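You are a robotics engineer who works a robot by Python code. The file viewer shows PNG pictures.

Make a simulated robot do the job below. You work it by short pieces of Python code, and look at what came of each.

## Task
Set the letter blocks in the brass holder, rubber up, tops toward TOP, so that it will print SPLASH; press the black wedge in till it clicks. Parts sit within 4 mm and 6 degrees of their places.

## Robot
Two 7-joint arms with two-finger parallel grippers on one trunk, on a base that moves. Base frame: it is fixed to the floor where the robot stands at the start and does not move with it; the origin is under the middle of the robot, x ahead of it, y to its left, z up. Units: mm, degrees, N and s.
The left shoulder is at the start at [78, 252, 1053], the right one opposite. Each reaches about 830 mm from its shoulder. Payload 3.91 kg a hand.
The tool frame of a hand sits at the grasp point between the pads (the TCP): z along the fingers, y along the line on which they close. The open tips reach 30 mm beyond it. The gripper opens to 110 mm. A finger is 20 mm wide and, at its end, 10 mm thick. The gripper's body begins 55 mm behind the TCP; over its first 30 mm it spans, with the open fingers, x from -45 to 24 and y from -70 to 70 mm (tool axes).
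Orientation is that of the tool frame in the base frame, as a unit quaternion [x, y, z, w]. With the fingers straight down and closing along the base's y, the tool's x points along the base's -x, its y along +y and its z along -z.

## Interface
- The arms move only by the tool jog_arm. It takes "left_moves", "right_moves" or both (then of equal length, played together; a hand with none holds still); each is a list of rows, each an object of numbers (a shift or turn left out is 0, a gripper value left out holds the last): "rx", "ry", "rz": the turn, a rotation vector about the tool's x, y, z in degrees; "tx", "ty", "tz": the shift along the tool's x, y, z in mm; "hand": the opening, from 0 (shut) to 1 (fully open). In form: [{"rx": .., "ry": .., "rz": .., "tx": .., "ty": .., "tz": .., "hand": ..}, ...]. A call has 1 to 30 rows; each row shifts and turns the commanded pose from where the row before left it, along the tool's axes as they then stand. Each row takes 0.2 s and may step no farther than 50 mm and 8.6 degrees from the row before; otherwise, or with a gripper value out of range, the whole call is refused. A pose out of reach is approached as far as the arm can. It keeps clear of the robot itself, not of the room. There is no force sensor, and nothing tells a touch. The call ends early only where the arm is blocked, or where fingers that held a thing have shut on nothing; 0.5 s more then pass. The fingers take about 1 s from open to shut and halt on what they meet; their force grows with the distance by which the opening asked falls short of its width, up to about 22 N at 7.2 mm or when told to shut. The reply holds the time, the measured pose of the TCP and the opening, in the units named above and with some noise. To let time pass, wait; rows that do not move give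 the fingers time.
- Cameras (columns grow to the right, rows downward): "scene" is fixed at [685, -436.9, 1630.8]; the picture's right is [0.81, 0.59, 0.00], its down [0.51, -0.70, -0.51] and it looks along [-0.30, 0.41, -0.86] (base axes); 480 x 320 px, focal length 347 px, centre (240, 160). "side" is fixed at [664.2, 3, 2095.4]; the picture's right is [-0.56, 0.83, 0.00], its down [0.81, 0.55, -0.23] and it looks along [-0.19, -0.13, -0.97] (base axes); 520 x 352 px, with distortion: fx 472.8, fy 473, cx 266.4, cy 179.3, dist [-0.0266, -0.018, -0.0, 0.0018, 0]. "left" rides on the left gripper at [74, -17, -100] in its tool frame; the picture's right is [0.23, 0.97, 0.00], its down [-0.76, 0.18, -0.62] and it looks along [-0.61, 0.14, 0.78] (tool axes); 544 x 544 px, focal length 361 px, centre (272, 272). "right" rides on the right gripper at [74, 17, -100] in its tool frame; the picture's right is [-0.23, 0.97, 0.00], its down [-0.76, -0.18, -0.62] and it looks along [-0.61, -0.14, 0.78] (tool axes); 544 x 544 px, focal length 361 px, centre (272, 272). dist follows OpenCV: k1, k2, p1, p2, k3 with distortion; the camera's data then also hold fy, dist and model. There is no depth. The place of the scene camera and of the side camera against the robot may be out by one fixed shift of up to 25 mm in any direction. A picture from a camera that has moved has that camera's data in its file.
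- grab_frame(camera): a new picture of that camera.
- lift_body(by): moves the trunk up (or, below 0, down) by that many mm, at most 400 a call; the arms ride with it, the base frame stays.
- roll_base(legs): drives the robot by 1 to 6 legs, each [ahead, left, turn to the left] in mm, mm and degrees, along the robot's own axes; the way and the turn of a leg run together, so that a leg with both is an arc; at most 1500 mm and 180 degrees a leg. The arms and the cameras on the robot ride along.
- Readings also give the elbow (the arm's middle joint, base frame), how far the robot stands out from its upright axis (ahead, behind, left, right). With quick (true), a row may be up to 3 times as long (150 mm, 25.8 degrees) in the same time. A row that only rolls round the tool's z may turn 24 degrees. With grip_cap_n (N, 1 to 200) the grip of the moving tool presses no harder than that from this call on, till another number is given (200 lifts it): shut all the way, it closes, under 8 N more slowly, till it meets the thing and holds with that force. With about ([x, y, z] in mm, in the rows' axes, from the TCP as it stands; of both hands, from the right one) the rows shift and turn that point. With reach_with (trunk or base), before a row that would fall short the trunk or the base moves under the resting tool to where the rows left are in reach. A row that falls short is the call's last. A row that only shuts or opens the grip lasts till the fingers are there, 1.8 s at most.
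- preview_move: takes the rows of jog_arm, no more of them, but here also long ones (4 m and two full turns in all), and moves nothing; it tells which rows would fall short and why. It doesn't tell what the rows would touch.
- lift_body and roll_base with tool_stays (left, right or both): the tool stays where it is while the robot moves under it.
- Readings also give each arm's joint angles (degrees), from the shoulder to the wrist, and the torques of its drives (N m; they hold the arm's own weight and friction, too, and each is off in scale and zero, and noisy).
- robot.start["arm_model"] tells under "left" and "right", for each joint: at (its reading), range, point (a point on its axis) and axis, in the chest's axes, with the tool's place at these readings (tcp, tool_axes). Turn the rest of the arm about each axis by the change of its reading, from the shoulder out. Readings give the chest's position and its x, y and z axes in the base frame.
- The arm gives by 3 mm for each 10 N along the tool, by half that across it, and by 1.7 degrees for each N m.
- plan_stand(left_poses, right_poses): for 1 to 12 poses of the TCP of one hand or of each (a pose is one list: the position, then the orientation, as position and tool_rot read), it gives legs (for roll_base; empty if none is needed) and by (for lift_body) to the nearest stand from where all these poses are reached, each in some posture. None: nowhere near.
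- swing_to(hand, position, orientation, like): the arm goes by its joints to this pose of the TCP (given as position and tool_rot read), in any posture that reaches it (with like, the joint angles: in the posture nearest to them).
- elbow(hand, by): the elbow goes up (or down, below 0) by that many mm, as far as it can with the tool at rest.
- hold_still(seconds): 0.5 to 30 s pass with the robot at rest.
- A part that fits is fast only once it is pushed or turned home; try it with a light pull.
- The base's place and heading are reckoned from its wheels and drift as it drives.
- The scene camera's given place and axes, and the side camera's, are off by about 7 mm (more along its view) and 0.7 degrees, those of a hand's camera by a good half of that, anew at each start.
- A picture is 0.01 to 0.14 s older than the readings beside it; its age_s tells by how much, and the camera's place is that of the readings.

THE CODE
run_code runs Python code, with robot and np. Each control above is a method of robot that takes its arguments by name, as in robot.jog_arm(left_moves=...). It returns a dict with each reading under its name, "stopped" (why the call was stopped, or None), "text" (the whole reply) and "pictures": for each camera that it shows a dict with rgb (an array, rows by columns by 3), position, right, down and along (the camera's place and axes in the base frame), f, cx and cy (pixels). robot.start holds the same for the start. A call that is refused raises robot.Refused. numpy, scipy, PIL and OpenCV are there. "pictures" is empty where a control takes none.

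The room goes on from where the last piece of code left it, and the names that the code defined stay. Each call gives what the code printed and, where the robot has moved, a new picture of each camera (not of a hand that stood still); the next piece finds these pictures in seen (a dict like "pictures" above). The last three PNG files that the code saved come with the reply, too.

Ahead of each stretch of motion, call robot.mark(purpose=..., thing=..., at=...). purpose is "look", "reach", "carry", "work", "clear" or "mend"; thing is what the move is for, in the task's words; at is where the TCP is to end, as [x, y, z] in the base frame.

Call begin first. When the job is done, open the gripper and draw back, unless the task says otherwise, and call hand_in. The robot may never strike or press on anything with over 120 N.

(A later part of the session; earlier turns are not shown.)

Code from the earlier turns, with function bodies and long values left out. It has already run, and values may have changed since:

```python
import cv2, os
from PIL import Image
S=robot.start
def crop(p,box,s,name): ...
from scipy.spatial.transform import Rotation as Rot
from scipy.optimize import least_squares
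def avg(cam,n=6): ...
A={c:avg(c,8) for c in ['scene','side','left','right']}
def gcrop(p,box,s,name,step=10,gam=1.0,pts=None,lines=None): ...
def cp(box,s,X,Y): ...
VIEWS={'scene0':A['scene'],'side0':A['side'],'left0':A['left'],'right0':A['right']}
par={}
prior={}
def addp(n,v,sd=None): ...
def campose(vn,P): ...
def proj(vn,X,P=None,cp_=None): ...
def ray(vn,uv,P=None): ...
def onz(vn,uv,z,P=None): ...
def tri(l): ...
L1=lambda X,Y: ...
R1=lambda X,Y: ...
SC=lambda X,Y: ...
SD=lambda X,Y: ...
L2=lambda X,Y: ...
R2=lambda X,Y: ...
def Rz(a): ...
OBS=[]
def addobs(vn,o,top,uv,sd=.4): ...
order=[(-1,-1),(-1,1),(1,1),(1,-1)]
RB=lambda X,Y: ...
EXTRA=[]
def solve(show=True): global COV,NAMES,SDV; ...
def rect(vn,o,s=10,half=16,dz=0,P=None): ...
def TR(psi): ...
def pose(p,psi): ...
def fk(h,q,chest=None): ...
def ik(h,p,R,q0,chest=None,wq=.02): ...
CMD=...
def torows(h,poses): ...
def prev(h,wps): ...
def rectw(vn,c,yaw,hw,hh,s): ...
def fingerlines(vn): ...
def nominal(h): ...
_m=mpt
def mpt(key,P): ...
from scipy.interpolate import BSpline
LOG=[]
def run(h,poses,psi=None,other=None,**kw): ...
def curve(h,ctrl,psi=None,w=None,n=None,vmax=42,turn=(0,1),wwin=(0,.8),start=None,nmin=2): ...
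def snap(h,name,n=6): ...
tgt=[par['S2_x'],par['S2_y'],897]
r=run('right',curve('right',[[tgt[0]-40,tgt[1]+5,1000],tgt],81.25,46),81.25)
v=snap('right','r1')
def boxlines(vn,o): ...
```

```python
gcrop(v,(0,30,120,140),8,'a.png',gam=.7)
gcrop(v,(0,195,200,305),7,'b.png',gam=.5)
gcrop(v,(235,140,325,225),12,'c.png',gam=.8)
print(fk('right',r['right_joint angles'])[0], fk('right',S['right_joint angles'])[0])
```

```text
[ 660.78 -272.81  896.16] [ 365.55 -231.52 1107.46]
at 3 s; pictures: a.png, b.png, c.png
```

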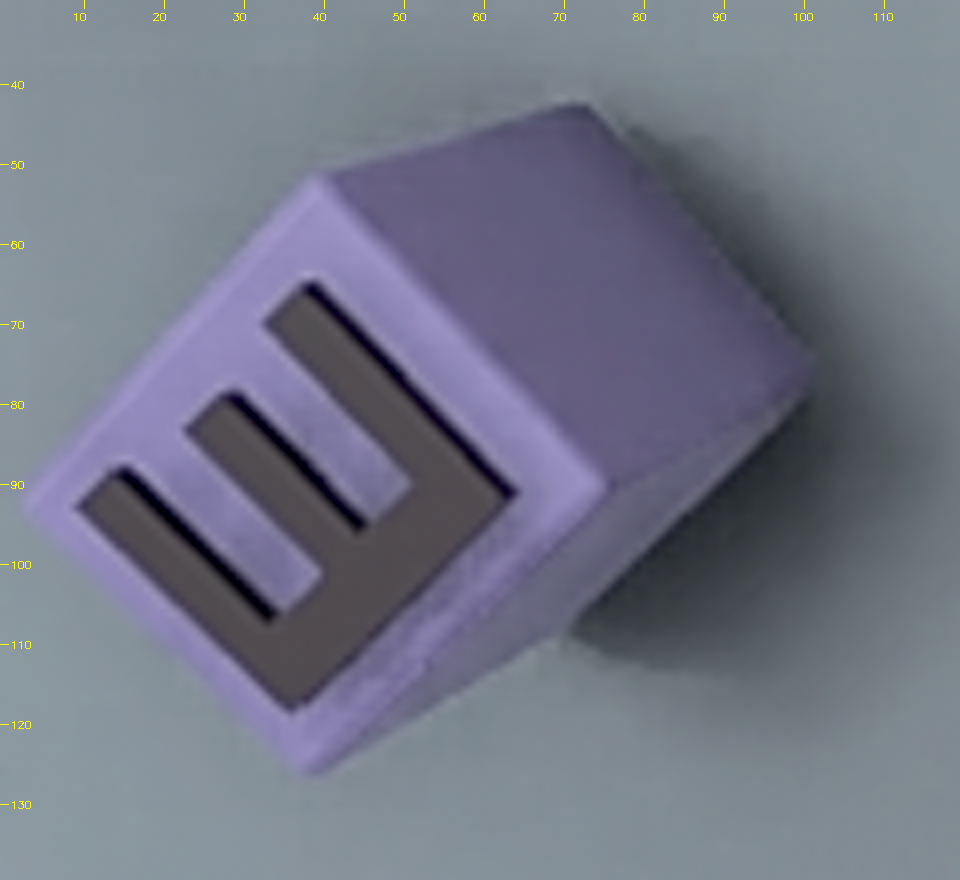

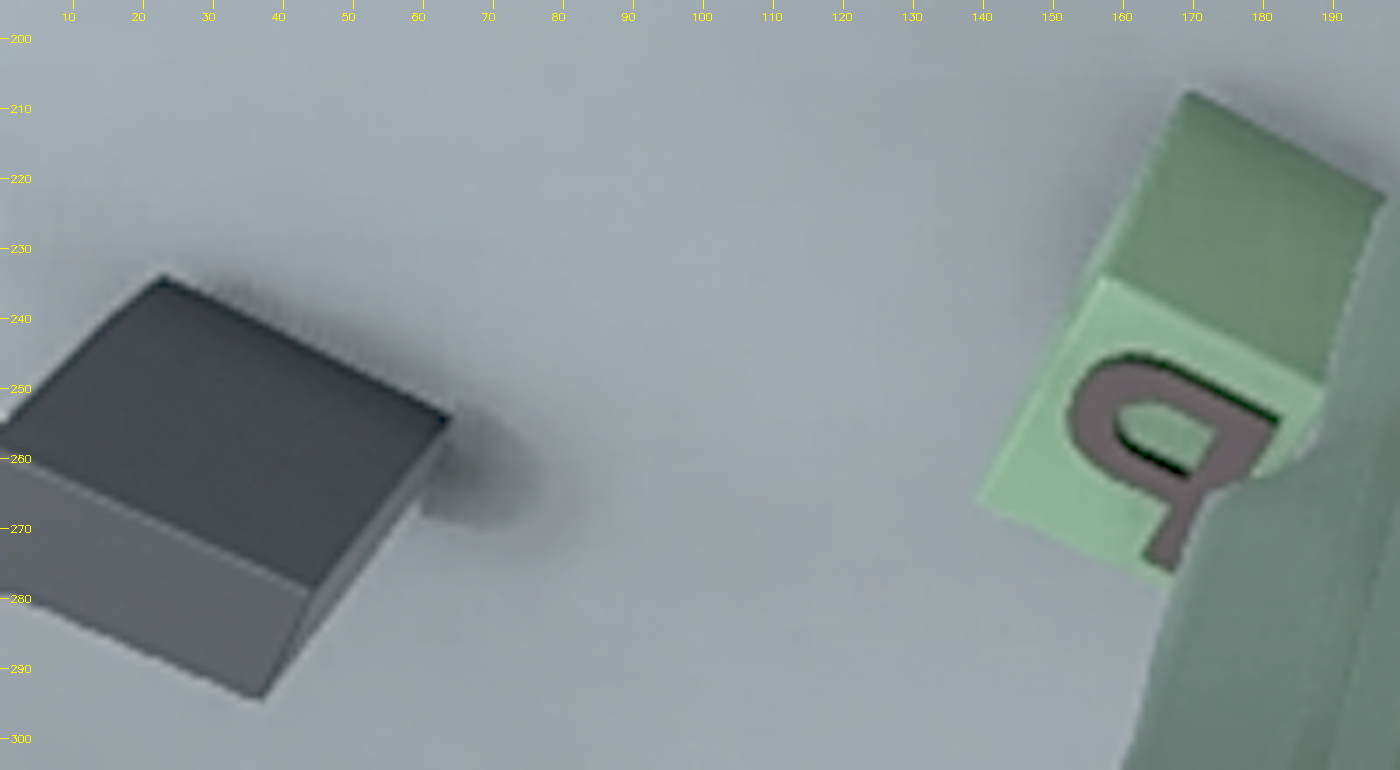

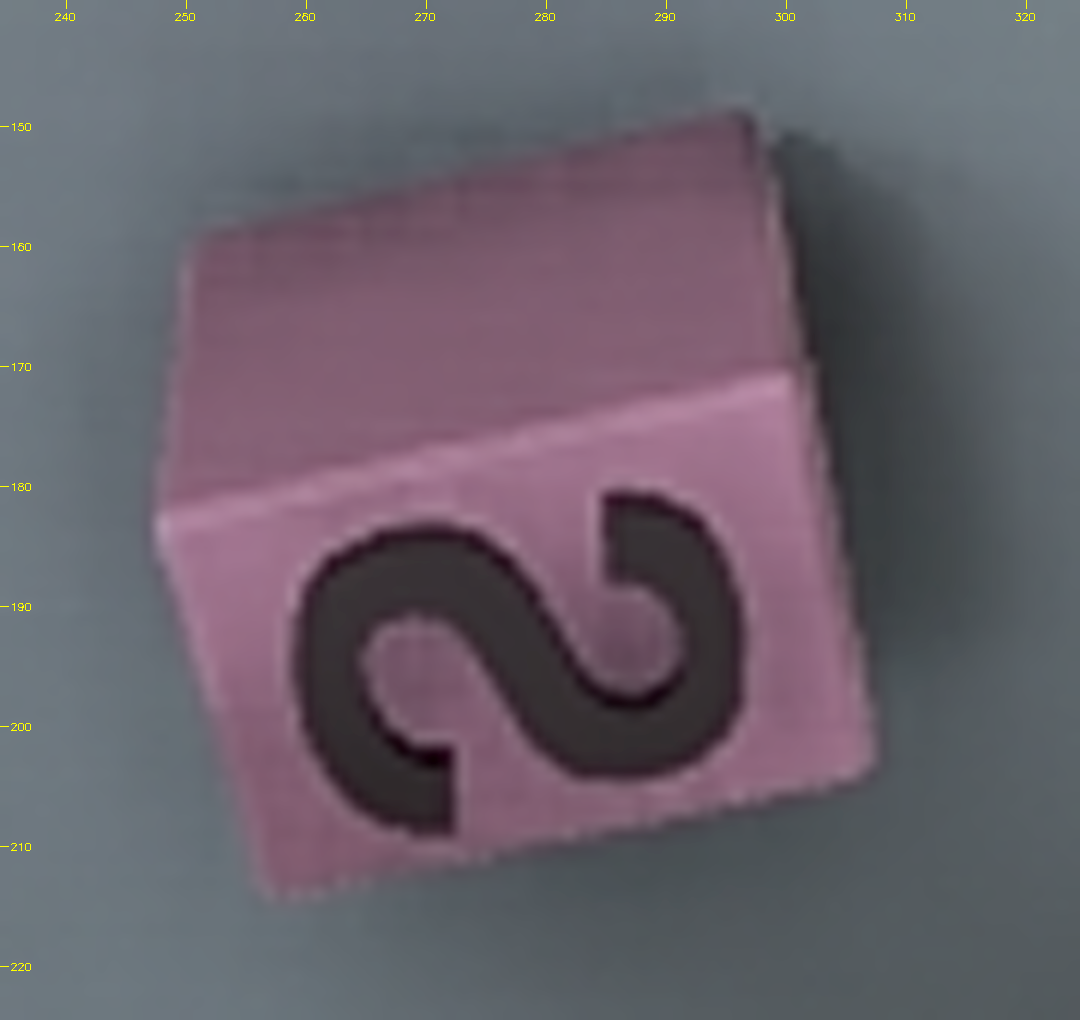

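```python
def fuse(name):
    v=VIEWS[name]; t,Rn=nominal(v['cam'])
    if 'pos_raw' not in v: v['pos_raw']=v['position'].copy(); v['Rn_raw']=v['Rn'].copy()
    Rt=Rot.from_matrix(np.array([v['Rn_raw']@Rn.T,v['R']])).mean().as_matrix()
    tcp=(v['pos_raw']-Rt@t+v['tcp'])/2
    v['tcpf'],v['Rf']=tcp,Rt; v['position']=tcp+Rt@t; v['Rn']=Rt@Rn
for n in ['left0','right0','r1']: fuse(n)
def addl(vn,o,box,s,top=(),bot=(),sd=.6):
    for a in top: addobs(vn,o,1,cp(box,s,*a),sd)
    for a in bot: addobs(vn,o,0,cp(box,s,*a),sd*1.3)
addl('r1','E',(0,30),8,[(318,170),(611,487),(310,782),(12,505)],[(582,94),(826,368)],.8)
addl('r1','W',(0,195),7,[(314,592),(262,701)],[(163,272),(454,418)])
addl('r1','P',(0,195),7,[(1100,271),(974,503)],[(1186,86)])
addl('r1','S2',(235,140),12,[(151,517),(806,370),(882,772),(266,907)],[(190,235),(755,105)])
for a,b,X,Y in [(1,-1,247,434),(-1,-1,317,617),(1,1,831,312)]: OBS.append(('rightT',('f',a,b,46.1),np.array(cp((170,130),5,X,Y)),.5))
solve()
```

```text
rms 0.6180769001168163
out right0 ('W', 1, -1, 0) [ 0.66 -1.95]
scene_t0 1.55±5.47; scene_r0 -0.28±0.37; scene_t1 -12.00±5.90; scene_r1 0.11±0.35; scene_t2 7.77±2.38; scene_r2 0.69±0.21; side_t0 3.39±8.95; side_r0 -0.18±0.38; side_t1 -1.17±8.57; side_r1 0.34±0.39; side_t2 -9.51±2.91; side_r2 0.12±0.15; left_t0 5.04±0.47; left_r0 0.44±0.17; left_t1 0.18±0.56; left_r1 0.34±0.15; left_t2 -1.23±0.71; left_r2 -0.09±0.09; right_t0 -4.14±0.38; right_r0 0.16±0.14; right_t1 -1.75±0.48; right_r1 0.02±0.12; right_t2 -1.57±0.73; right_r2 0.08±0.09; zm 809.08±1.00; hx 453.55±0.51; hy -110.42±0.49; hyaw 12.62±0.11; hL 157.42±0.34; hW 50.88±0.27; hH 19.00±0.41; iL 135.27±0.38; iW 27.61±0.32; fl 4.85±0.93; bD 25.83±0.14; bH 28.56±0.26; W_D 25.41±0.30; W_H 26.12±0.40; W_wb 12.31±0.61; H_x 410.29±0.61; H_y 28.03±0.57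; H_yaw -31.23±0.70; H_w 20.23±0.37; S1_x 409.68±0.67; S1_y 99.94±0.65; S1_yaw -0.95±0.77; S1_w 17.70±0.41; L_x 454.73±0.67; L_y 63.99±0.60; L_yaw -92.21±0.82; L_w 16.70±0.48; A_x 509.50±0.79; A_y 130.43±0.71; A_yaw -3.69±0.83; A_w 21.71±0.45; R_x 536.17±0.68; R_y 23.88±0.59; R_yaw 197.19±0.71; R_w 19.31±0.35; W_x 499.70±0.50; W_y -266.85±0.50; W_yaw -59.40±0.70; W_w 15.33±0.43; P_x 586.22±0.50; P_y -285.29±0.54; P_yaw 34.28±0.63; P_w 18.58±0.42; S2_x 658.39±0.48; S2_y -272.58±0.54; S2_yaw -8.50±0.47; S2_w 17.81±0.26; E_x 584.78±0.49; E_y -194.91±0.47; E_yaw 12.35±0.45; E_w 16.53±0.22; c1_x 545.63±0.68; c1_y -156.99±0.63; c2_x 548.31±0.81; c2_y -17.04±0.72; c3_x 623.99±0.89; c3_y -18.30±0.77; c4_x 621.42±0.75; c4_y -158.13±0.67; left0_dt0 0.10±0.48; left0_dr0 0.03±0.10; left0_dt1 -0.15±0.48; left0_dr1 -0.02±0.09; left0_dt2 -0.22±0.49; left0_dr2 0.01±0.09; right0_dt0 -0.16±0.48; right0_dr0 0.04±0.09; right0_dt1 -0.07±0.46; right0_dr1 0.02±0.09; right0_dt2 0.26±0.47; right0_dr2 0.01±0.08; fw 9.53±0.09; fz 29.85±0.49; fy 0.79±0.20; r1_dt0 0.05±0.39; r1_dr0 -0.01±0.09; r1_dt1 0.12±0.38; r1_dr1 -0.01±0.09; r1_dt2 -0.03±0.38; r1_dr2 -0.01±0.09
at 3 s; pictures: none, as the robot has not moved
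```

```python
def bias(name):
    v=VIEWS[name]; return v['tcpf']-v['cmd'][0]
def grip(h,w,**kw):
    return run(h,[(CMD[h][0],CMD[h][1],w)],**kw)
GD=11.
b=bias('r1'); print(b)
tgt=np.array([par['S2_x'],par['S2_y'],par['zm']+par['bH']-GD+30])-b*.8
ps=curve('right',[tgt],81.5,n=3); ps.append((ps[-1][0],ps[-1][1],None)); ps.append((ps[-1][0],ps[-1][1],0))
r=run('right',ps,81.5,grip_cap_n=15)
v=snap('right','r2'); fuse('r2')
gcrop(v,(220,150,360,290),8,'a.png',gam=.7,lines=boxlines('r2','S2'))
```

```text
[-2.09 -0.84 -0.68]
right t 5.5 stop None pos [659.3, -274.3, 857.6] err [-0.76 -2.39  0.42] rot [ 0.17  0.15 -0.1 ] w 25.2 q [124.4, 31.3, -94.8, 61.0, -86.7, 87.2, -51.8] tq [20.85, 0.17, 5.92, -0.96, 0.04, 0.02, 0.08] base [1.1, -0.8, -0.2]
r2 tcp by cam - cmd [-1.43 -2.2  -0.23] [ 0.11 -0.02 -0.29]
at 5 s; pictures: scene, right, side, a.png
```

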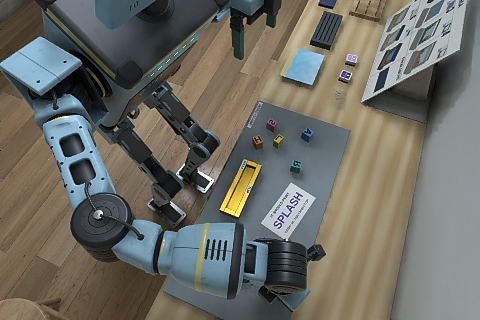

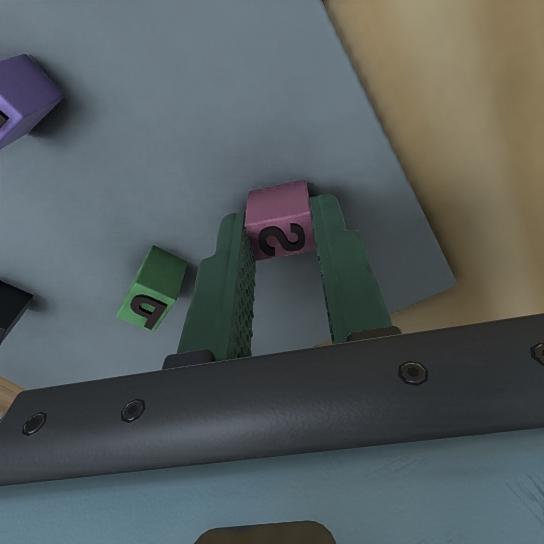

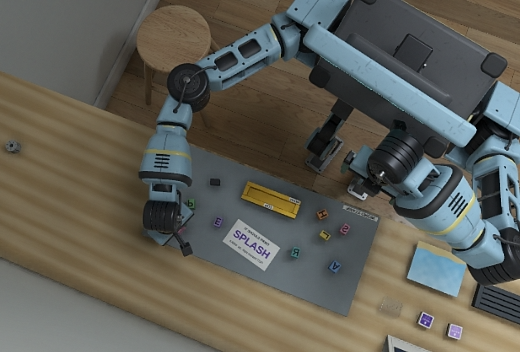

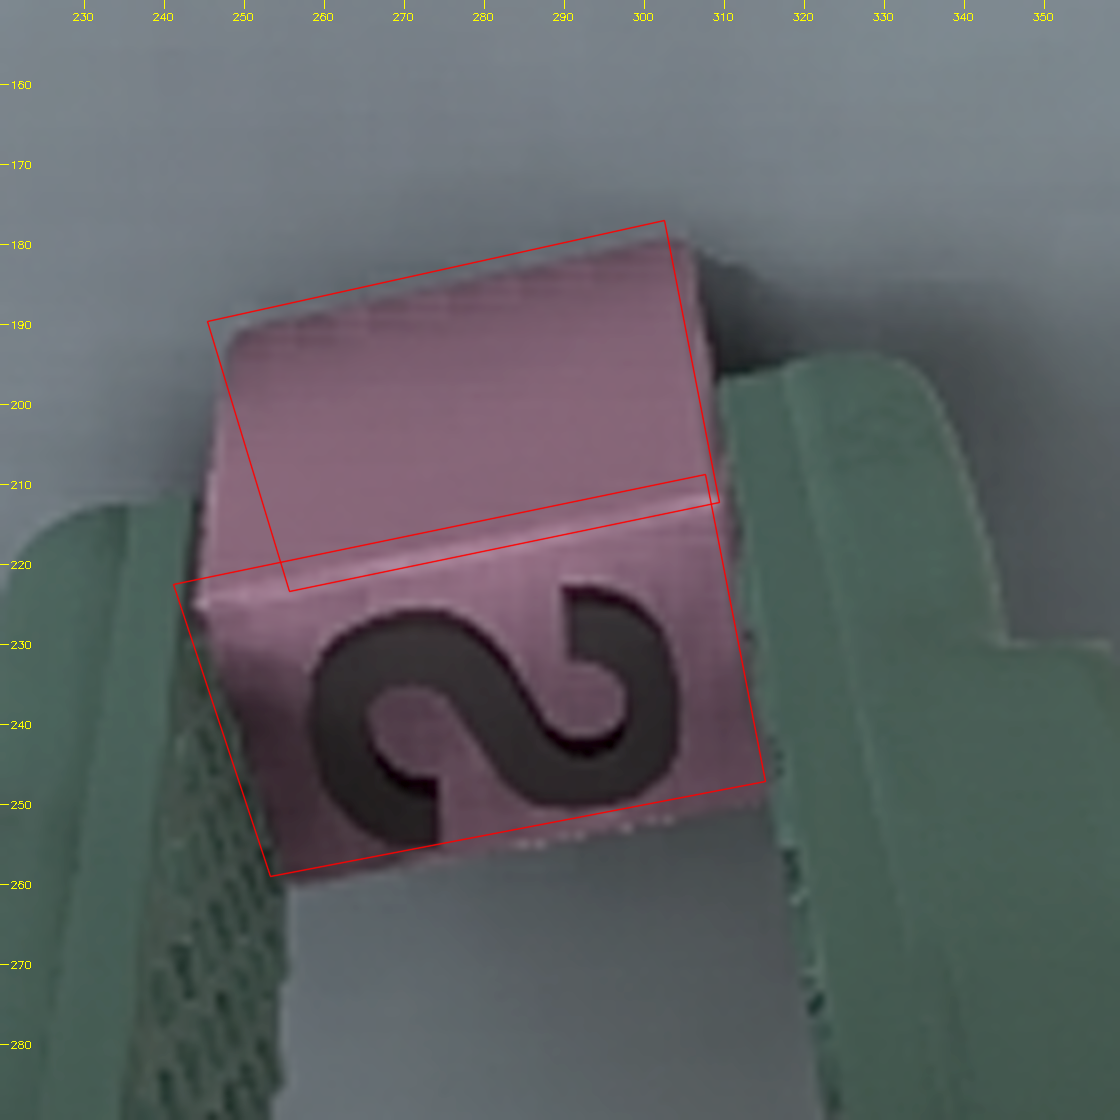

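```python
def inhand(h,b,box,s,top,bot,w=None):
    D,H=(par['W_D'],par['W_H']) if b=='W' else (par['bD'],par['bH']); w=w or par[b+'_w']; wb=par['W_wb'] if b=='W' else w
    def M(x,k): return np.array([x[0],x[1],x[2]])+Rot.from_rotvec(np.radians([0,x[3],x[4]])).apply([k[0]*(w if k[2] else wb)/2,k[1]*D/2,0 if k[2] else H])
    x0=np.array([-1,0,19,0,0.]); ob=[]
    for t,l in((1,top),(0,bot)):
        for a in l:
            uv=np.array(cp(box,s,*a)); ks=[(i,j,t) for i in(-1,1) for j in(-1,1)]
            ob.append((min(ks,key=lambda k:np.linalg.norm(proj(h+'T',M(x0,k))[0]-uv)),uv))
    s_=least_squares(lambda x:np.r_[np.concatenate([(proj(h+'T',M(x,k))[0]-uv)/.6 for k,uv in ob]),x[3]/.7,x[4]/.5,(x[2]-19)/1.],x0)
    print('in hand',s_.x,'rms',np.sqrt(np.mean(s_.fun**2))); return s_.x
ih=inhand('right','S2',(220,150),8,[(193,600),(726,490),(778,806),(288,889)],[(228,335),(694,234)])
def hw(u,vv=0,z=0): return np.array([par['hx'],par['hy'],0])+Rz(par['hyaw'])@np.array([vv,u,z])
def toh(X):
    q=Rz(par['hyaw']).T@(np.array(X)-[par['hx'],par['hy'],par['zm']]); return q[[1,0,2]]
u1=-par['iL']/2+1.2+par['S2_w']/2
zs=par['zm']+par['fl']+par['bH']+ih[2]
tgt=hw(u1-ih[0]+.5,0,par['zm']+par['hH']+6+par['bH']+ih[2]); print(u1,tgt,zs)
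robot.mark(purpose='carry',thing='letter block S',at=[float(tgt[0]),float(tgt[1]),float(zs)])
p0=CMD['right'][0]; psi=par['hyaw']+90
r=run('right',curve('right',[[p0[0],p0[1],920],[tgt[0],tgt[1],925],tgt],psi,turn=(.08,.9)),psi)
v=snap('right','r3'); fuse('r3')
gcrop(v,(190,110,390,300),6,'a.png',gam=.7,lines=boxlines('r3','hi')[4:]+boxlines('r3','ho')[4:])
```

```text
in hand [ 0.74  0.09 18.91 -0.26  0.38] rms 0.8230052270094711
-57.53192848550985 [ 466.17 -166.79  881.55] 861.4062561275175
right t 7.6 stop None pos [467.2, -166.4, 884.1] err [1.03 0.39 2.55] rot [ 0.02 -0.16  0.04] w 25.2 q [130.1, 41.5, -95.1, 114.5, -85.3, 87.5, -30.1] tq [15.1, -0.29, 6.72, -1.69, -0.09, -0.12, 0.02] base [1.1, -0.8, -0.2]
r3 tcp by cam - cmd [-0.72  0.68  1.9 ] [ 0.03 -0.19  0.03]
at 8 s; pictures: scene, right, side, a.png
```

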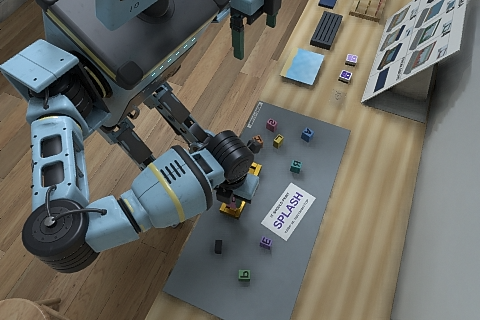

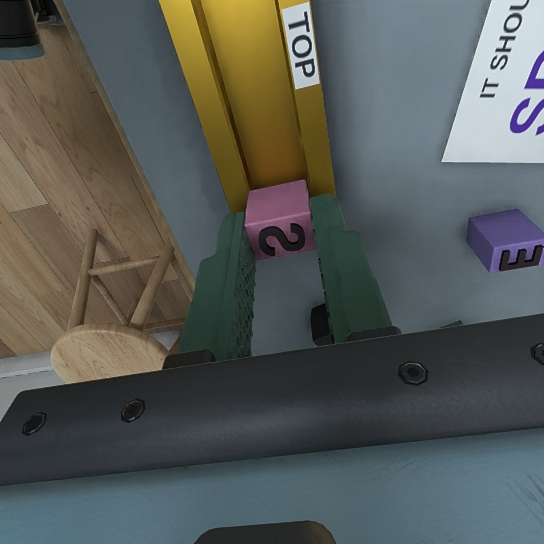

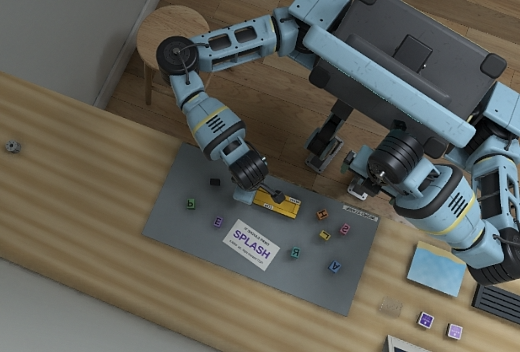

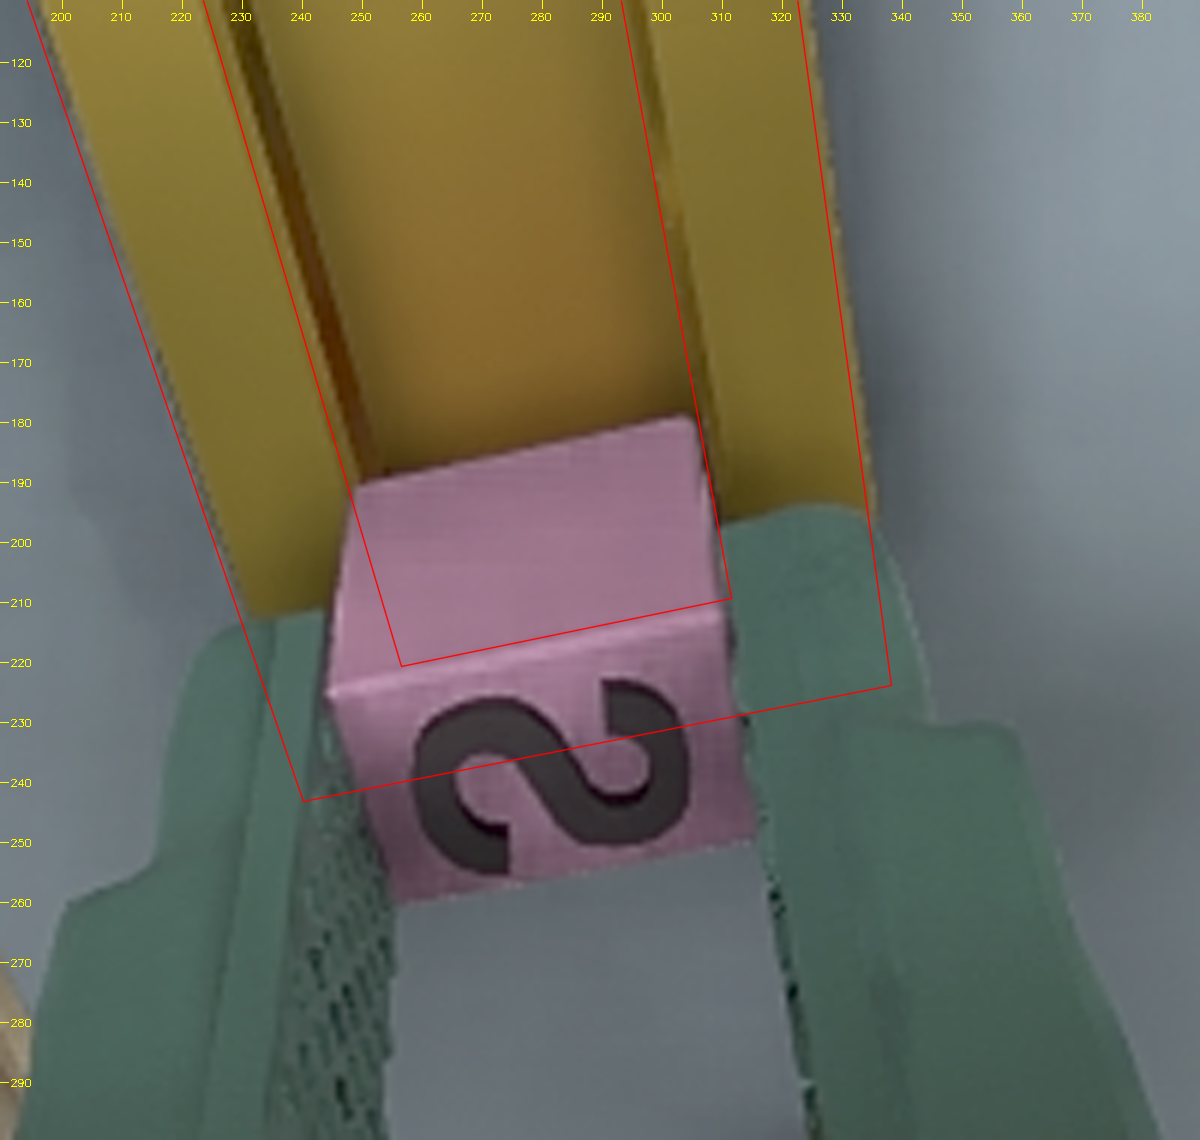

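```python
gcrop(v,(150,0,340,120),8,'a.png',gam=.8)
gcrop(v,(430,140,544,285),8,'b.png',gam=.8)
np.set_printoptions(linewidth=250)
for y in (100,170):
    print(y,[(x,int(v['rgb'][y,x,1])) for x in list(range(186,200))+list(range(219,236))+list(range(290,300))+list(range(319,329))] if y==100 else [(x,int(v['rgb'][y,x,1])) for x in list(range(211,222))+list(range(240,252))+list(range(300,312))+list(range(329,338))])
```

```text
100 [(186, 76), (187, 74), (188, 71), (189, 72), (190, 71), (191, 66), (192, 54), (193, 108), (194, 107), (195, 104), (196, 104), (197, 104), (198, 104), (199, 103), (219, 105), (220, 89), (221, 79), (222, 81), (223, 82), (224, 52), (225, 50), (226, 52), (227, 51), (228, 47), (229, 72), (230, 72), (231, 73), (232, 75), (233, 76), (234, 79), (235, 82), (290, 76), (291, 76), (292, 71), (293, 58), (294, 58), (295, 68), (296, 95), (297, 92), (298, 90), (299, 90), (319, 86), (320, 86), (321, 85), (322, 86), (323, 88), (324, 54), (325, 58), (326, 61), (327, 64), (328, 64)]
170 [(211, 76), (212, 76), (213, 76), (214, 77), (215, 78), (216, 59), (217, 76), (218, 76), (219, 75), (220, 75), (221, 75), (240, 76), (241, 68), (242, 68), (243, 70), (244, 45), (245, 22), (246, 21), (247, 22), (248, 29), (249, 48), (250, 48), (251, 49), (300, 48), (301, 46), (302, 46), (303, 45), (304, 44), (305, 44), (306, 43), (307, 41), (308, 72), (309, 70), (310, 69), (311, 69), (329, 75), (330, 75), (331, 76), (332, 76), (333, 51), (334, 52), (335, 55), (336, 54), (337, 57)]
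at 8 s; pictures: a.png, b.png
```

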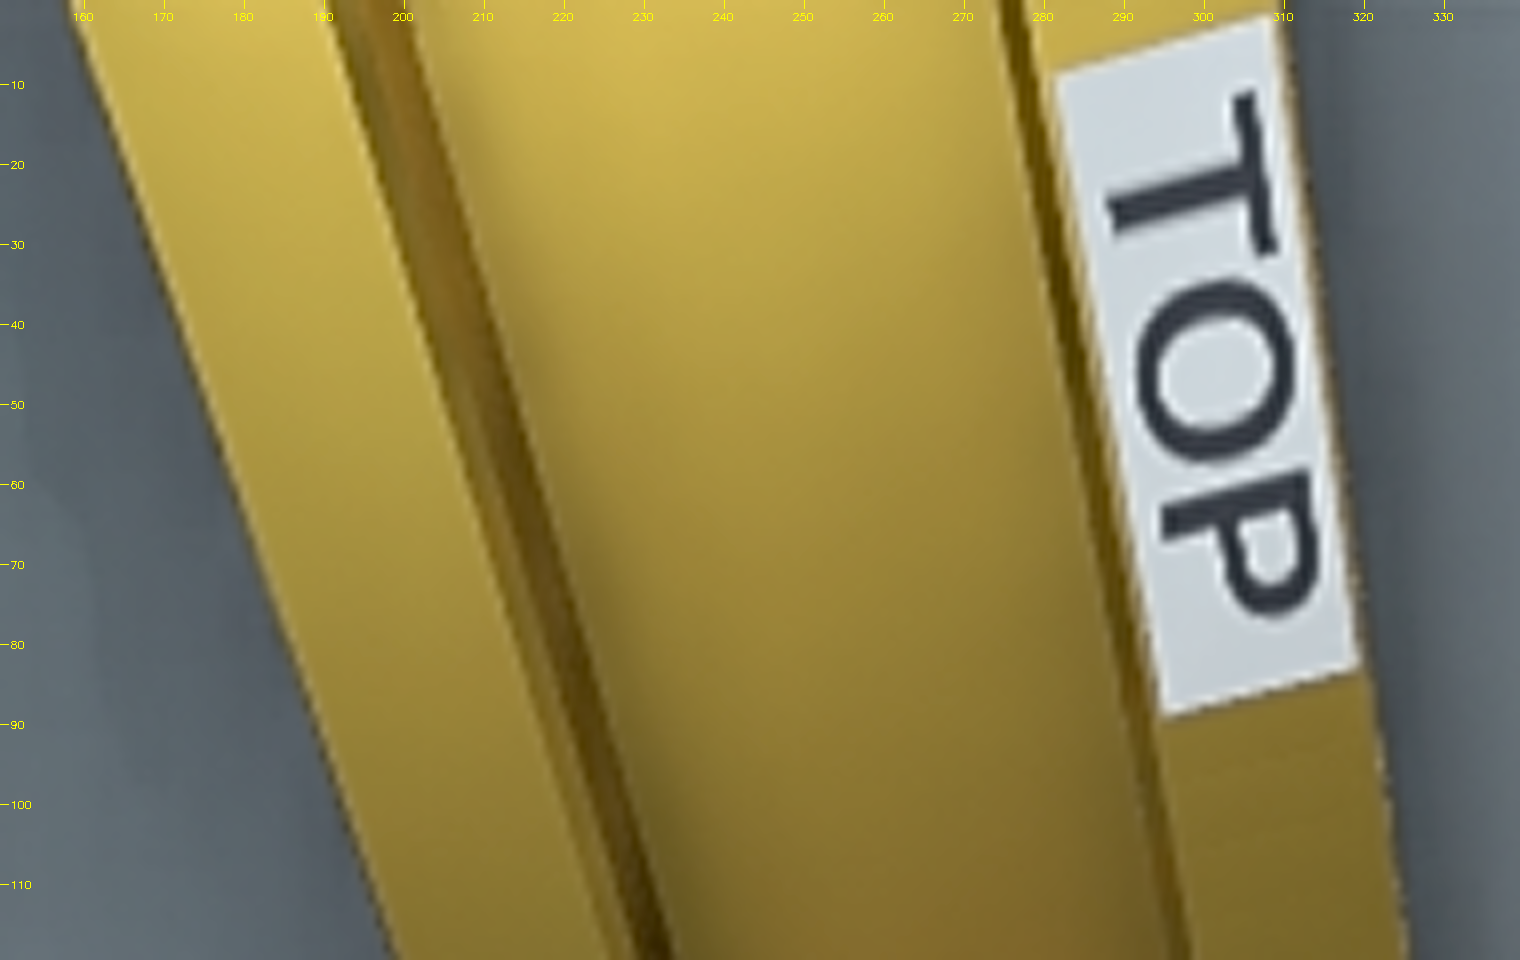

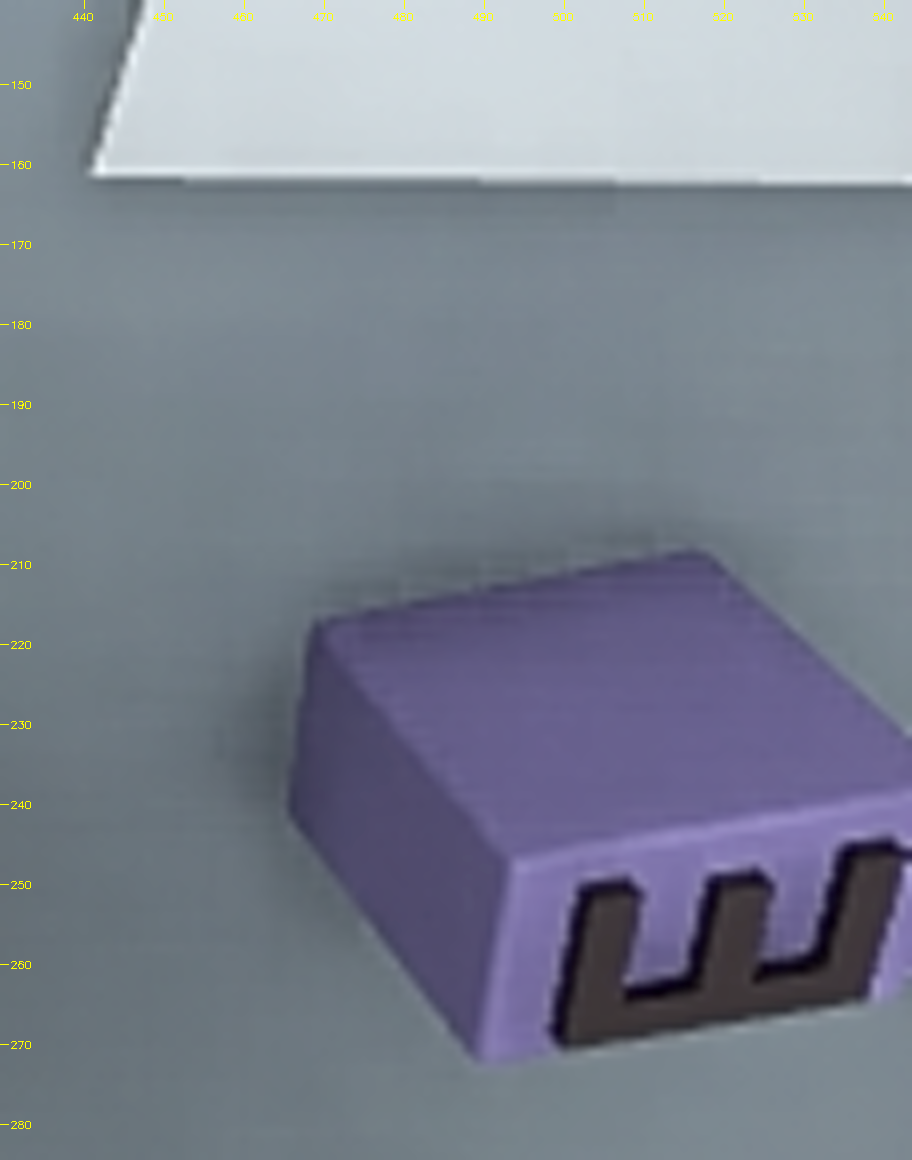

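```python
addp('cW',29.3,2); addp('fW',26.9,.4)
addp('Tu',0,1); addp('Tv',20,2); addp('Tl',26,3); addp('Tw',10,2)
addp('Gu',60,5); addp('Gv',-20,2); addp('Gl',30,5); addp('Gw',10,2)
_m2=mpt
def mpt(key,P):
    o=key[0]
    if o in('hc','hf','T','G'):
        if o=='hc': q=[key[1]*P['cW']/2,key[2]*P['iL']/2,P['hH']]
        elif o=='hf': q=[key[1]*P['fW']/2,key[2]*(P['iL']/2-1),P['fl']]
        else: q=[P[o+'v']+key[1]*P[o+'w']/2,P[o+'u']+key[2]*P[o+'l']/2,P['hH']+.1]
        return np.array([P['hx'],P['hy'],P['zm']])+Rz(P['hyaw'])@np.array(q)
    return _m2(key,P)
OBS[:]=[(vn,('hf',)+k[1:] if k[0]=='hi' and k[3]==0 else k,uv,sd) for vn,k,uv,sd in OBS]
LOBS=[]
def lres(P,L=None):
    out=[];cps={}
    for vn,k1,k2,uv,sd in (LOBS if L is None else L):
        if vn not in cps: cps[vn]=campose(vn,P)
        a,b=proj(vn,np.array([mpt(k1,P),mpt(k2,P)]),cp_=cps[vn]); d=(b-a)/np.linalg.norm(b-a); e=np.array(uv)-a
        out.append((d[0]*e[1]-d[1]*e[0])/sd)
    return np.array(out)
EXTRA[:]=[lres]
def addline(vn,o,side,uv,sd=.5): LOBS.append((vn,(o,side,-1,1),(o,side,0,1),uv,sd))
for a in [(652,470),(840,470),(859,542),(672,539)]: addobs('left0','T',1,L1(*a))
for a in [(654,707),(853,626),(868,690),(672,773)]: addobs('right0','T',1,R1(*a))
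for a in [(997,177),(1224,181),(1236,260),(1012,259)]: addobs('left0','G',1,L1(*a))
for a in [(1052,226),(1310,109),(1320,196),(1064,304)]: addobs('right0','G',1,R1(*a))
f=lambda X,Y:cp((150,0),8,X,Y)
for a in [(1054,74),(1274,13),(1361,666),(1163,718)]: addobs('r3','T',1,f(*a),.5)
for o,s,l in [('ho',-1,[(192.5,100),(216.4,170),f(92,70)]),('ho',1,[(323.5,100),(332.5,170),f(1295,70)]),('hc',-1,[(219.8,100),(240.5,170),f(346,70)]),('hc',1,[(295.3,100),(307.5,170),f(1024,10)]),('hf',-1,[(228.5,100),(248.3,170),f(424,70)]),('hf',1,[(292.5,100),f(998,10)])]:
    for uv in l: addline('r3',o,s,uv)
OBS.append(('r3',('pt','c1'),np.array(cp((430,140),8,88,178)),.6))
addl('r3','E',(430,140),8,[(512,856),(478,1068)],[(311,621),(703,546),(287,815)],.7)
solve(show=['right_','h','i','fl','zm','cW','fW','T','G','r3','b'])
def toolpose(vn):
    t,R,p=campose(vn,par); t0,R0,_=campose(p['cam']+'T',par); Rt=R@R0.T; return t-Rt@t0,Rt
def held(vn,ih,H=None):
    t,R=toolpose(vn); H=H or par['bH']; Rb=R@Rot.from_rotvec(np.radians([0,ih[3],ih[4]])).as_matrix()
    top=t+R@ih[:3]; bot=top+Rb[:,2]*H
    yw=(np.degrees(np.arctan2(Rb[1,0],Rb[0,0]))-par['hyaw'])%180-90
    print('top',toh(top),'bottom',toh(bot),'yaw',round(yw,2),'tcp-cmd',t-VIEWS[vn]['cmd'][0]); return toh(bot),yw
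held('r3',ih)
```

```text
rms 0.6087322970889096
out right0 ('W', 1, -1, 0) [ 0.66 -1.96]
right_t0 -4.15±0.33; right_r0 0.15±0.13; right_t1 -1.78±0.45; right_r1 0.03±0.11; right_t2 -1.51±0.71; right_r2 0.08±0.08; zm 809.28±0.86; hx 453.82±0.38; hy -110.40±0.42; hyaw 12.58±0.10; hL 157.29±0.31; hW 50.92±0.19; hH 19.17±0.36; iL 135.31±0.35; iW 27.55±0.33; fl 6.14±0.77; bD 25.76±0.13; bH 28.62±0.23; r3_dt0 -0.35±0.35; r3_dr0 0.01±0.09; r3_dt1 0.02±0.32; r3_dr1 -0.05±0.09; r3_dt2 -0.08±0.35; r3_dr2 -0.04±0.08; cW 29.29±0.19; fW 26.92±0.21; Tu -0.17±0.18; Tv 20.13±0.11; Tl 26.33±0.17; Tw 9.86±0.17; Gu 60.64±0.19; Gv -19.97±0.19; Gl 30.44±0.29; Gw 10.45±0.30
top [-56.35  -0.28  55.49] bottom [-56.47  -0.22  26.87] yaw -0.31 tcp-cmd [-0.32  0.57  2.13]
at 8 s; pictures: none, as the robot has not moved
```

```python
def hd_(du,dv,dz): return Rz(par['hyaw'])@np.array([dv,du,dz])
def lower(h,du,dv,dzs,dyaw=0):
    p0=CMD[h][0].copy(); psi=CMD[h][2]+dyaw
    return run(h,[(p0+hd_(du,dv,-d),TR(psi),None) for d in dzs],psi)
r=lower('right',-.5,.25,[3,8,13,18,21.5],.25)
v=snap('right','r4'); fuse('r4')
def hlines(vn):
    return sum([boxlines(vn,o)[4:] for o in ['ho','hc','T','G']],[])
gcrop(v,(150,0,370,280),4,'a.png',gam=.7,lines=hlines('r4'))
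gcrop(v,(220,150,360,290),8,'b.png',gam=.7)
held('r4',ih)
```

```text
right t 8.8 stop None pos [466.8, -168.2, 863.2] err [ 0.27 -0.98  3.15] rot [ 0.02 -0.16 -0.21] w 25.2 q [127.9, 41.6, -96.1, 114.4, -87.8, 86.0, -30.1] tq [13.29, -0.73, 5.76, -1.25, -0.18, -0.25, 0.02] base [1.1, -0.8, -0.2]
r4 tcp by cam - cmd [-0.57 -0.42  2.63] [ 0.02 -0.17 -0.2 ]
top [-58.14  -0.13  34.75] bottom [-58.28  -0.05   6.13] yaw -0.29 tcp-cmd [-0.16 -0.7   2.89]
at 9 s; pictures: scene, right, side, a.png, b.png
```

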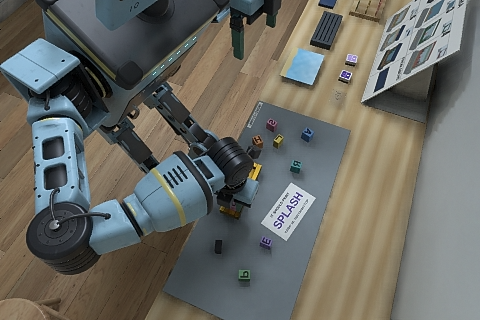

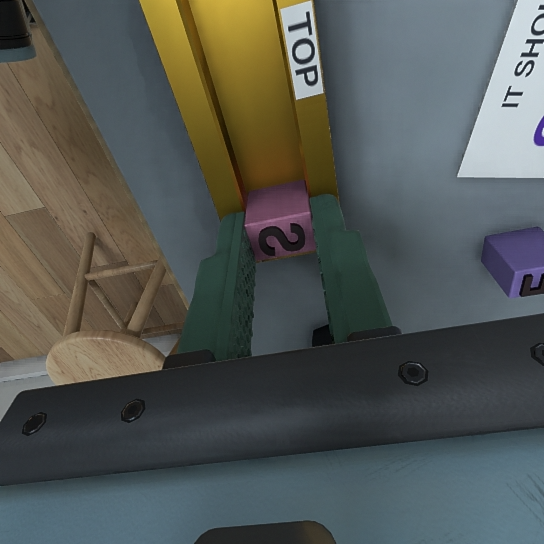

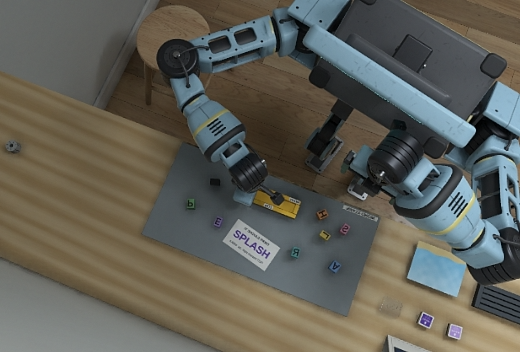

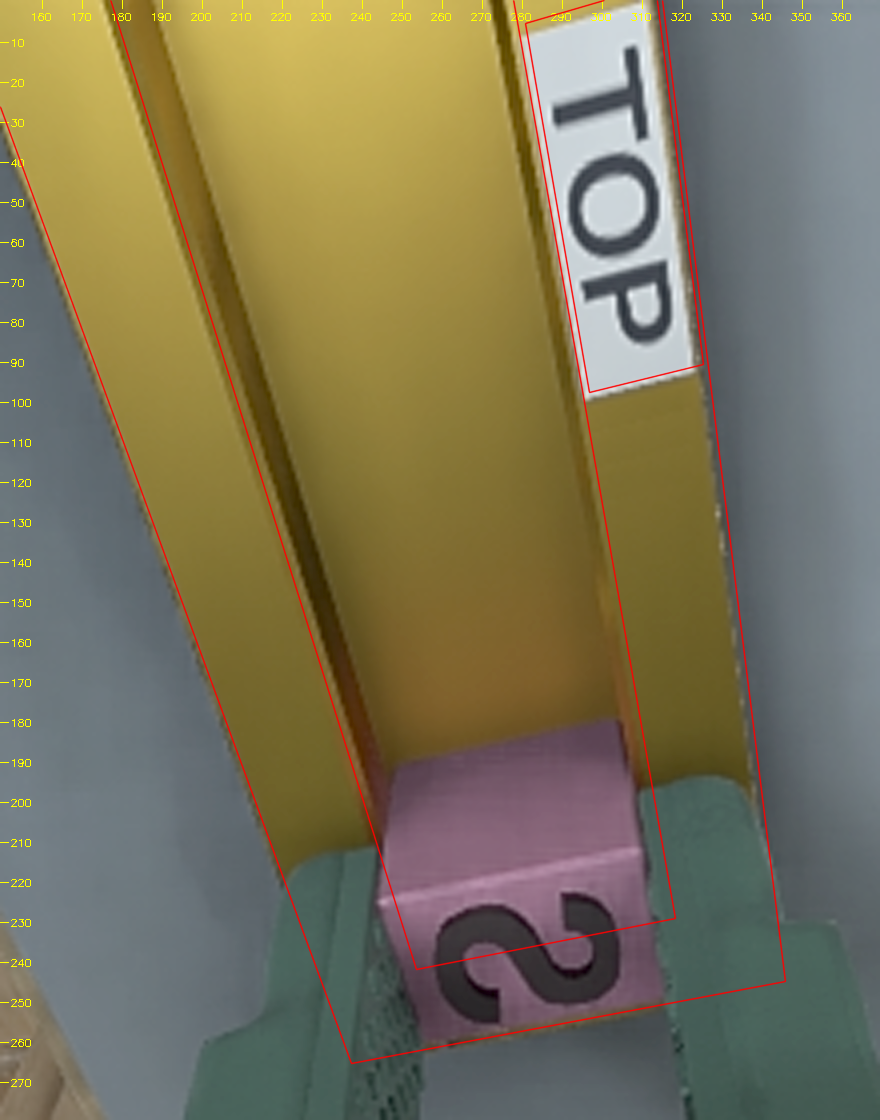

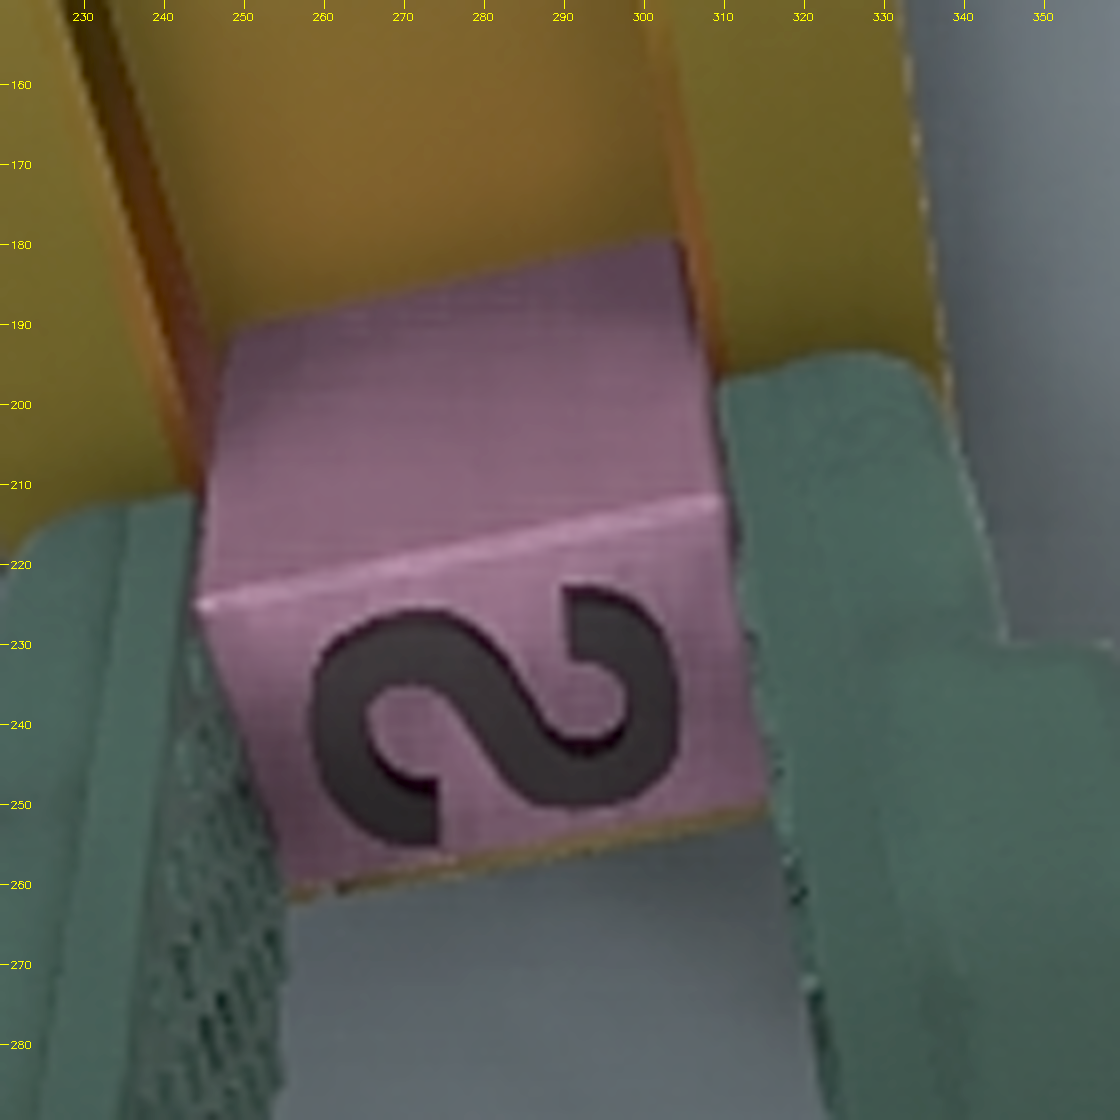

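```python
def gpos(b,off,dz=0):
    psi=par[b+'_yaw']+90
    H=par['W_H'] if b=='W' else par['bH']
    return np.array([par[b+'_x'],par[b+'_y'],par['zm']+H-GD+30+dz])+TR(psi)[:,0]*off
fl_=lambda p:[float(x) for x in p]
p0=CMD['right'][0].copy()
robot.mark(purpose='clear',thing='letter block S',at=fl_(p0+[0,0,25]))
ps=[(p0,CMD['right'][1],42),(p0+[0,0,10],CMD['right'][1],42),(p0+[0,0,25],CMD['right'][1],42)]
run('right',ps)
robot.mark(purpose='reach',thing='letter block P',at=fl_(gpos('P',2)))
tgt=gpos('P',2.5,20); psi=par['P_yaw']+90
r=run('right',curve('right',[[p0[0]+15,p0[1]-15,905],[tgt[0]-5,tgt[1]+5,905],tgt],psi),psi)
v=snap('right','r5'); fuse('r5')
gcrop(v,(220,130,360,270),8,'a.png',gam=.7,lines=boxlines('r5','P'))
```

```text
right t 10.1 stop None pos [465.6, -167.3, 887.7] err [-0.93 -0.08  2.65] rot [-0.05 -0.25 -0.21] w 41.9 q [130.0, 41.8, -94.1, 114.6, -85.1, 88.3, -30.1] tq [14.9, -0.05, 6.55, -1.54, 0.01, 0.01, -0.02] base [1.1, -0.8, -0.2]
right t 11.7 stop None pos [584.3, -285.1, 878.7] err [-0.81 -1.88  1.81] rot [ 0.16  0.3  -0.21] w 41.9 q [126.7, 44.8, -93.9, 86.2, -86.7, 89.3, -82.7] tq [17.79, -0.56, 6.81, -0.71, -0.08, -0.1, 0.17] base [1.1, -0.8, -0.2]
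r5 tcp by cam - cmd [-1.74 -1.95  2.05] [ 0.21  0.41 -0.2 ]
at 12 s; pictures: scene, right, side, a.png
```

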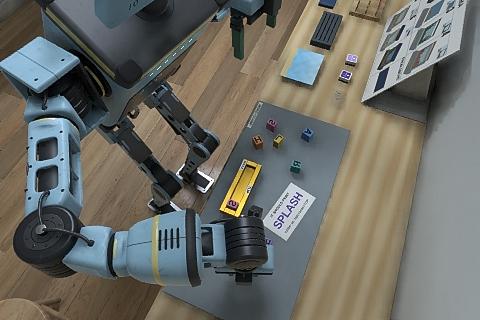

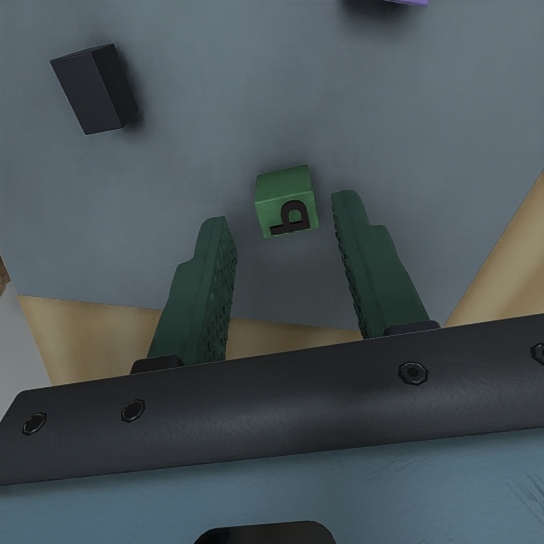

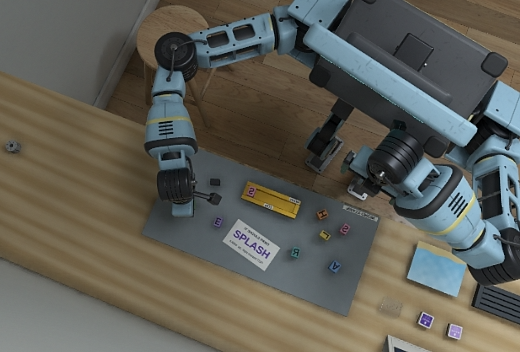

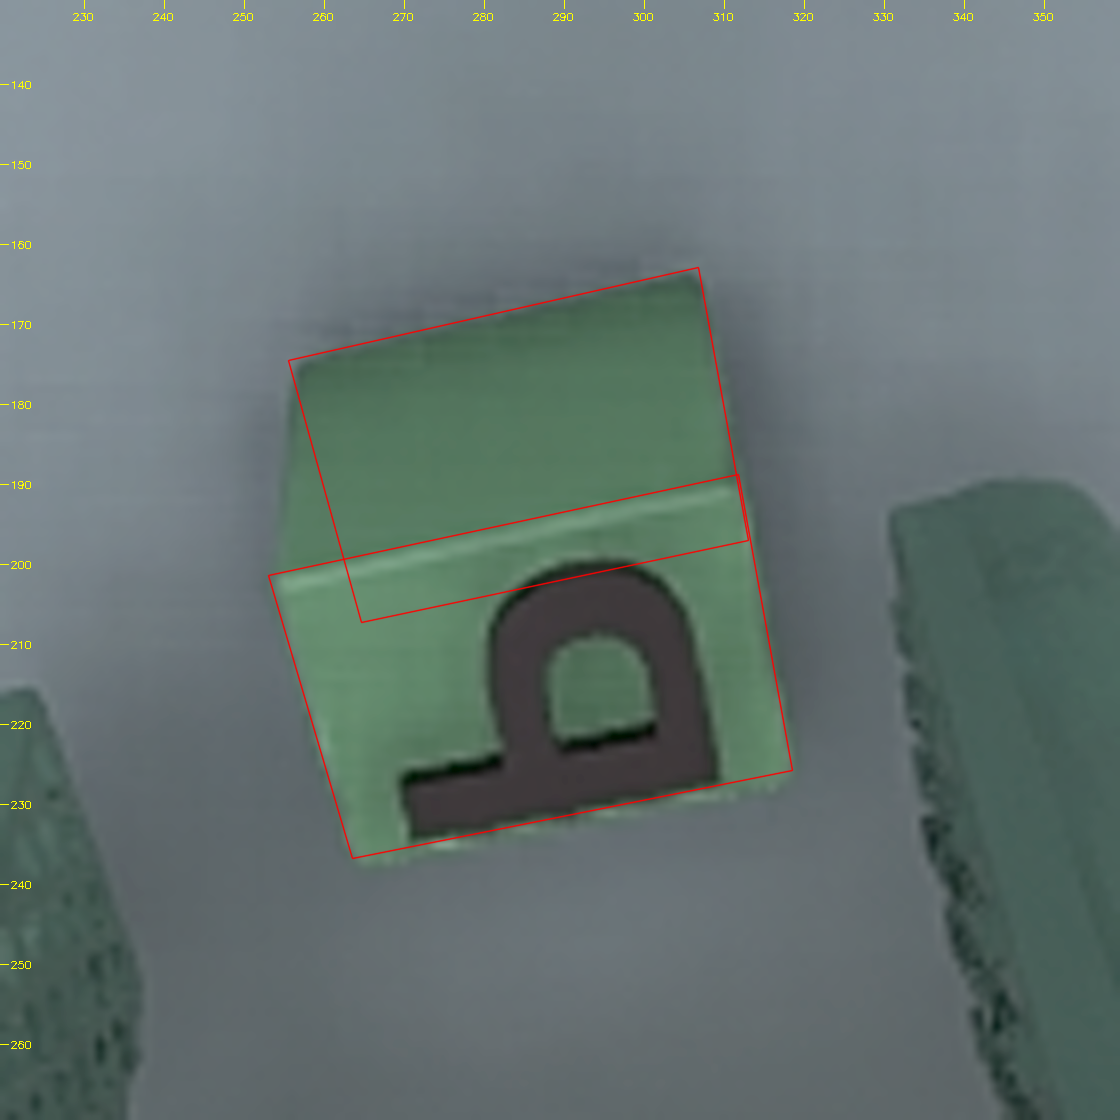

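```python
addl('r5','P',(220,130),8,[(274,581),(743,482),(797,783),(359,868)],[(293,366),(700,272)])
solve(show=['P_','b'])
gcrop(v,(35,30,155,150),9,'b.png',gam=.45,lines=boxlines('r5','W'))
b=toolpose('r5')[0]-CMD['right'][0]; print(b)
def godown(h,bk,off,b):
    psi=CMD[h][2]+((par[bk+'_yaw']+90-CMD[h][2]+90)%180-90)
    ps=curve(h,[gpos(bk,off)-b],psi,n=2); ps.append((ps[-1][0],ps[-1][1],None)); ps.append((ps[-1][0],ps[-1][1],0))
    return run(h,ps,psi,grip_cap_n=15)
r=godown('right','P',2.2,b)
v=snap('right','r6'); fuse('r6')
gcrop(v,(220,150,360,290),8,'a.png',gam=.7)
```

```text
rms 0.5964346807350148
out right0 ('W', 1, -1, 0) [ 0.66 -1.97]
bD 25.73±0.12; bH 28.65±0.22; P_x 586.75±0.36; P_y -285.41±0.44; P_yaw 34.22±0.39; P_w 18.88±0.25
[-1.42 -1.81  1.85]
right t 13.8 stop None pos [586.4, -281.1, 858.1] err [-0.53  0.68  2.94] rot [-0.1   0.31 -0.28] w 25.1 q [124.5, 44.3, -94.5, 85.7, -88.3, 87.1, -82.7] tq [17.76, 0.0, 6.96, -0.71, 0.05, 0.02, 0.06] base [1.1, -0.8, -0.2]
r6 tcp by cam - cmd [-1.84 -1.21  0.5 ] [ 0.1   0.25 -0.22]
at 14 s; pictures: scene, right, side, b.png, a.png
```

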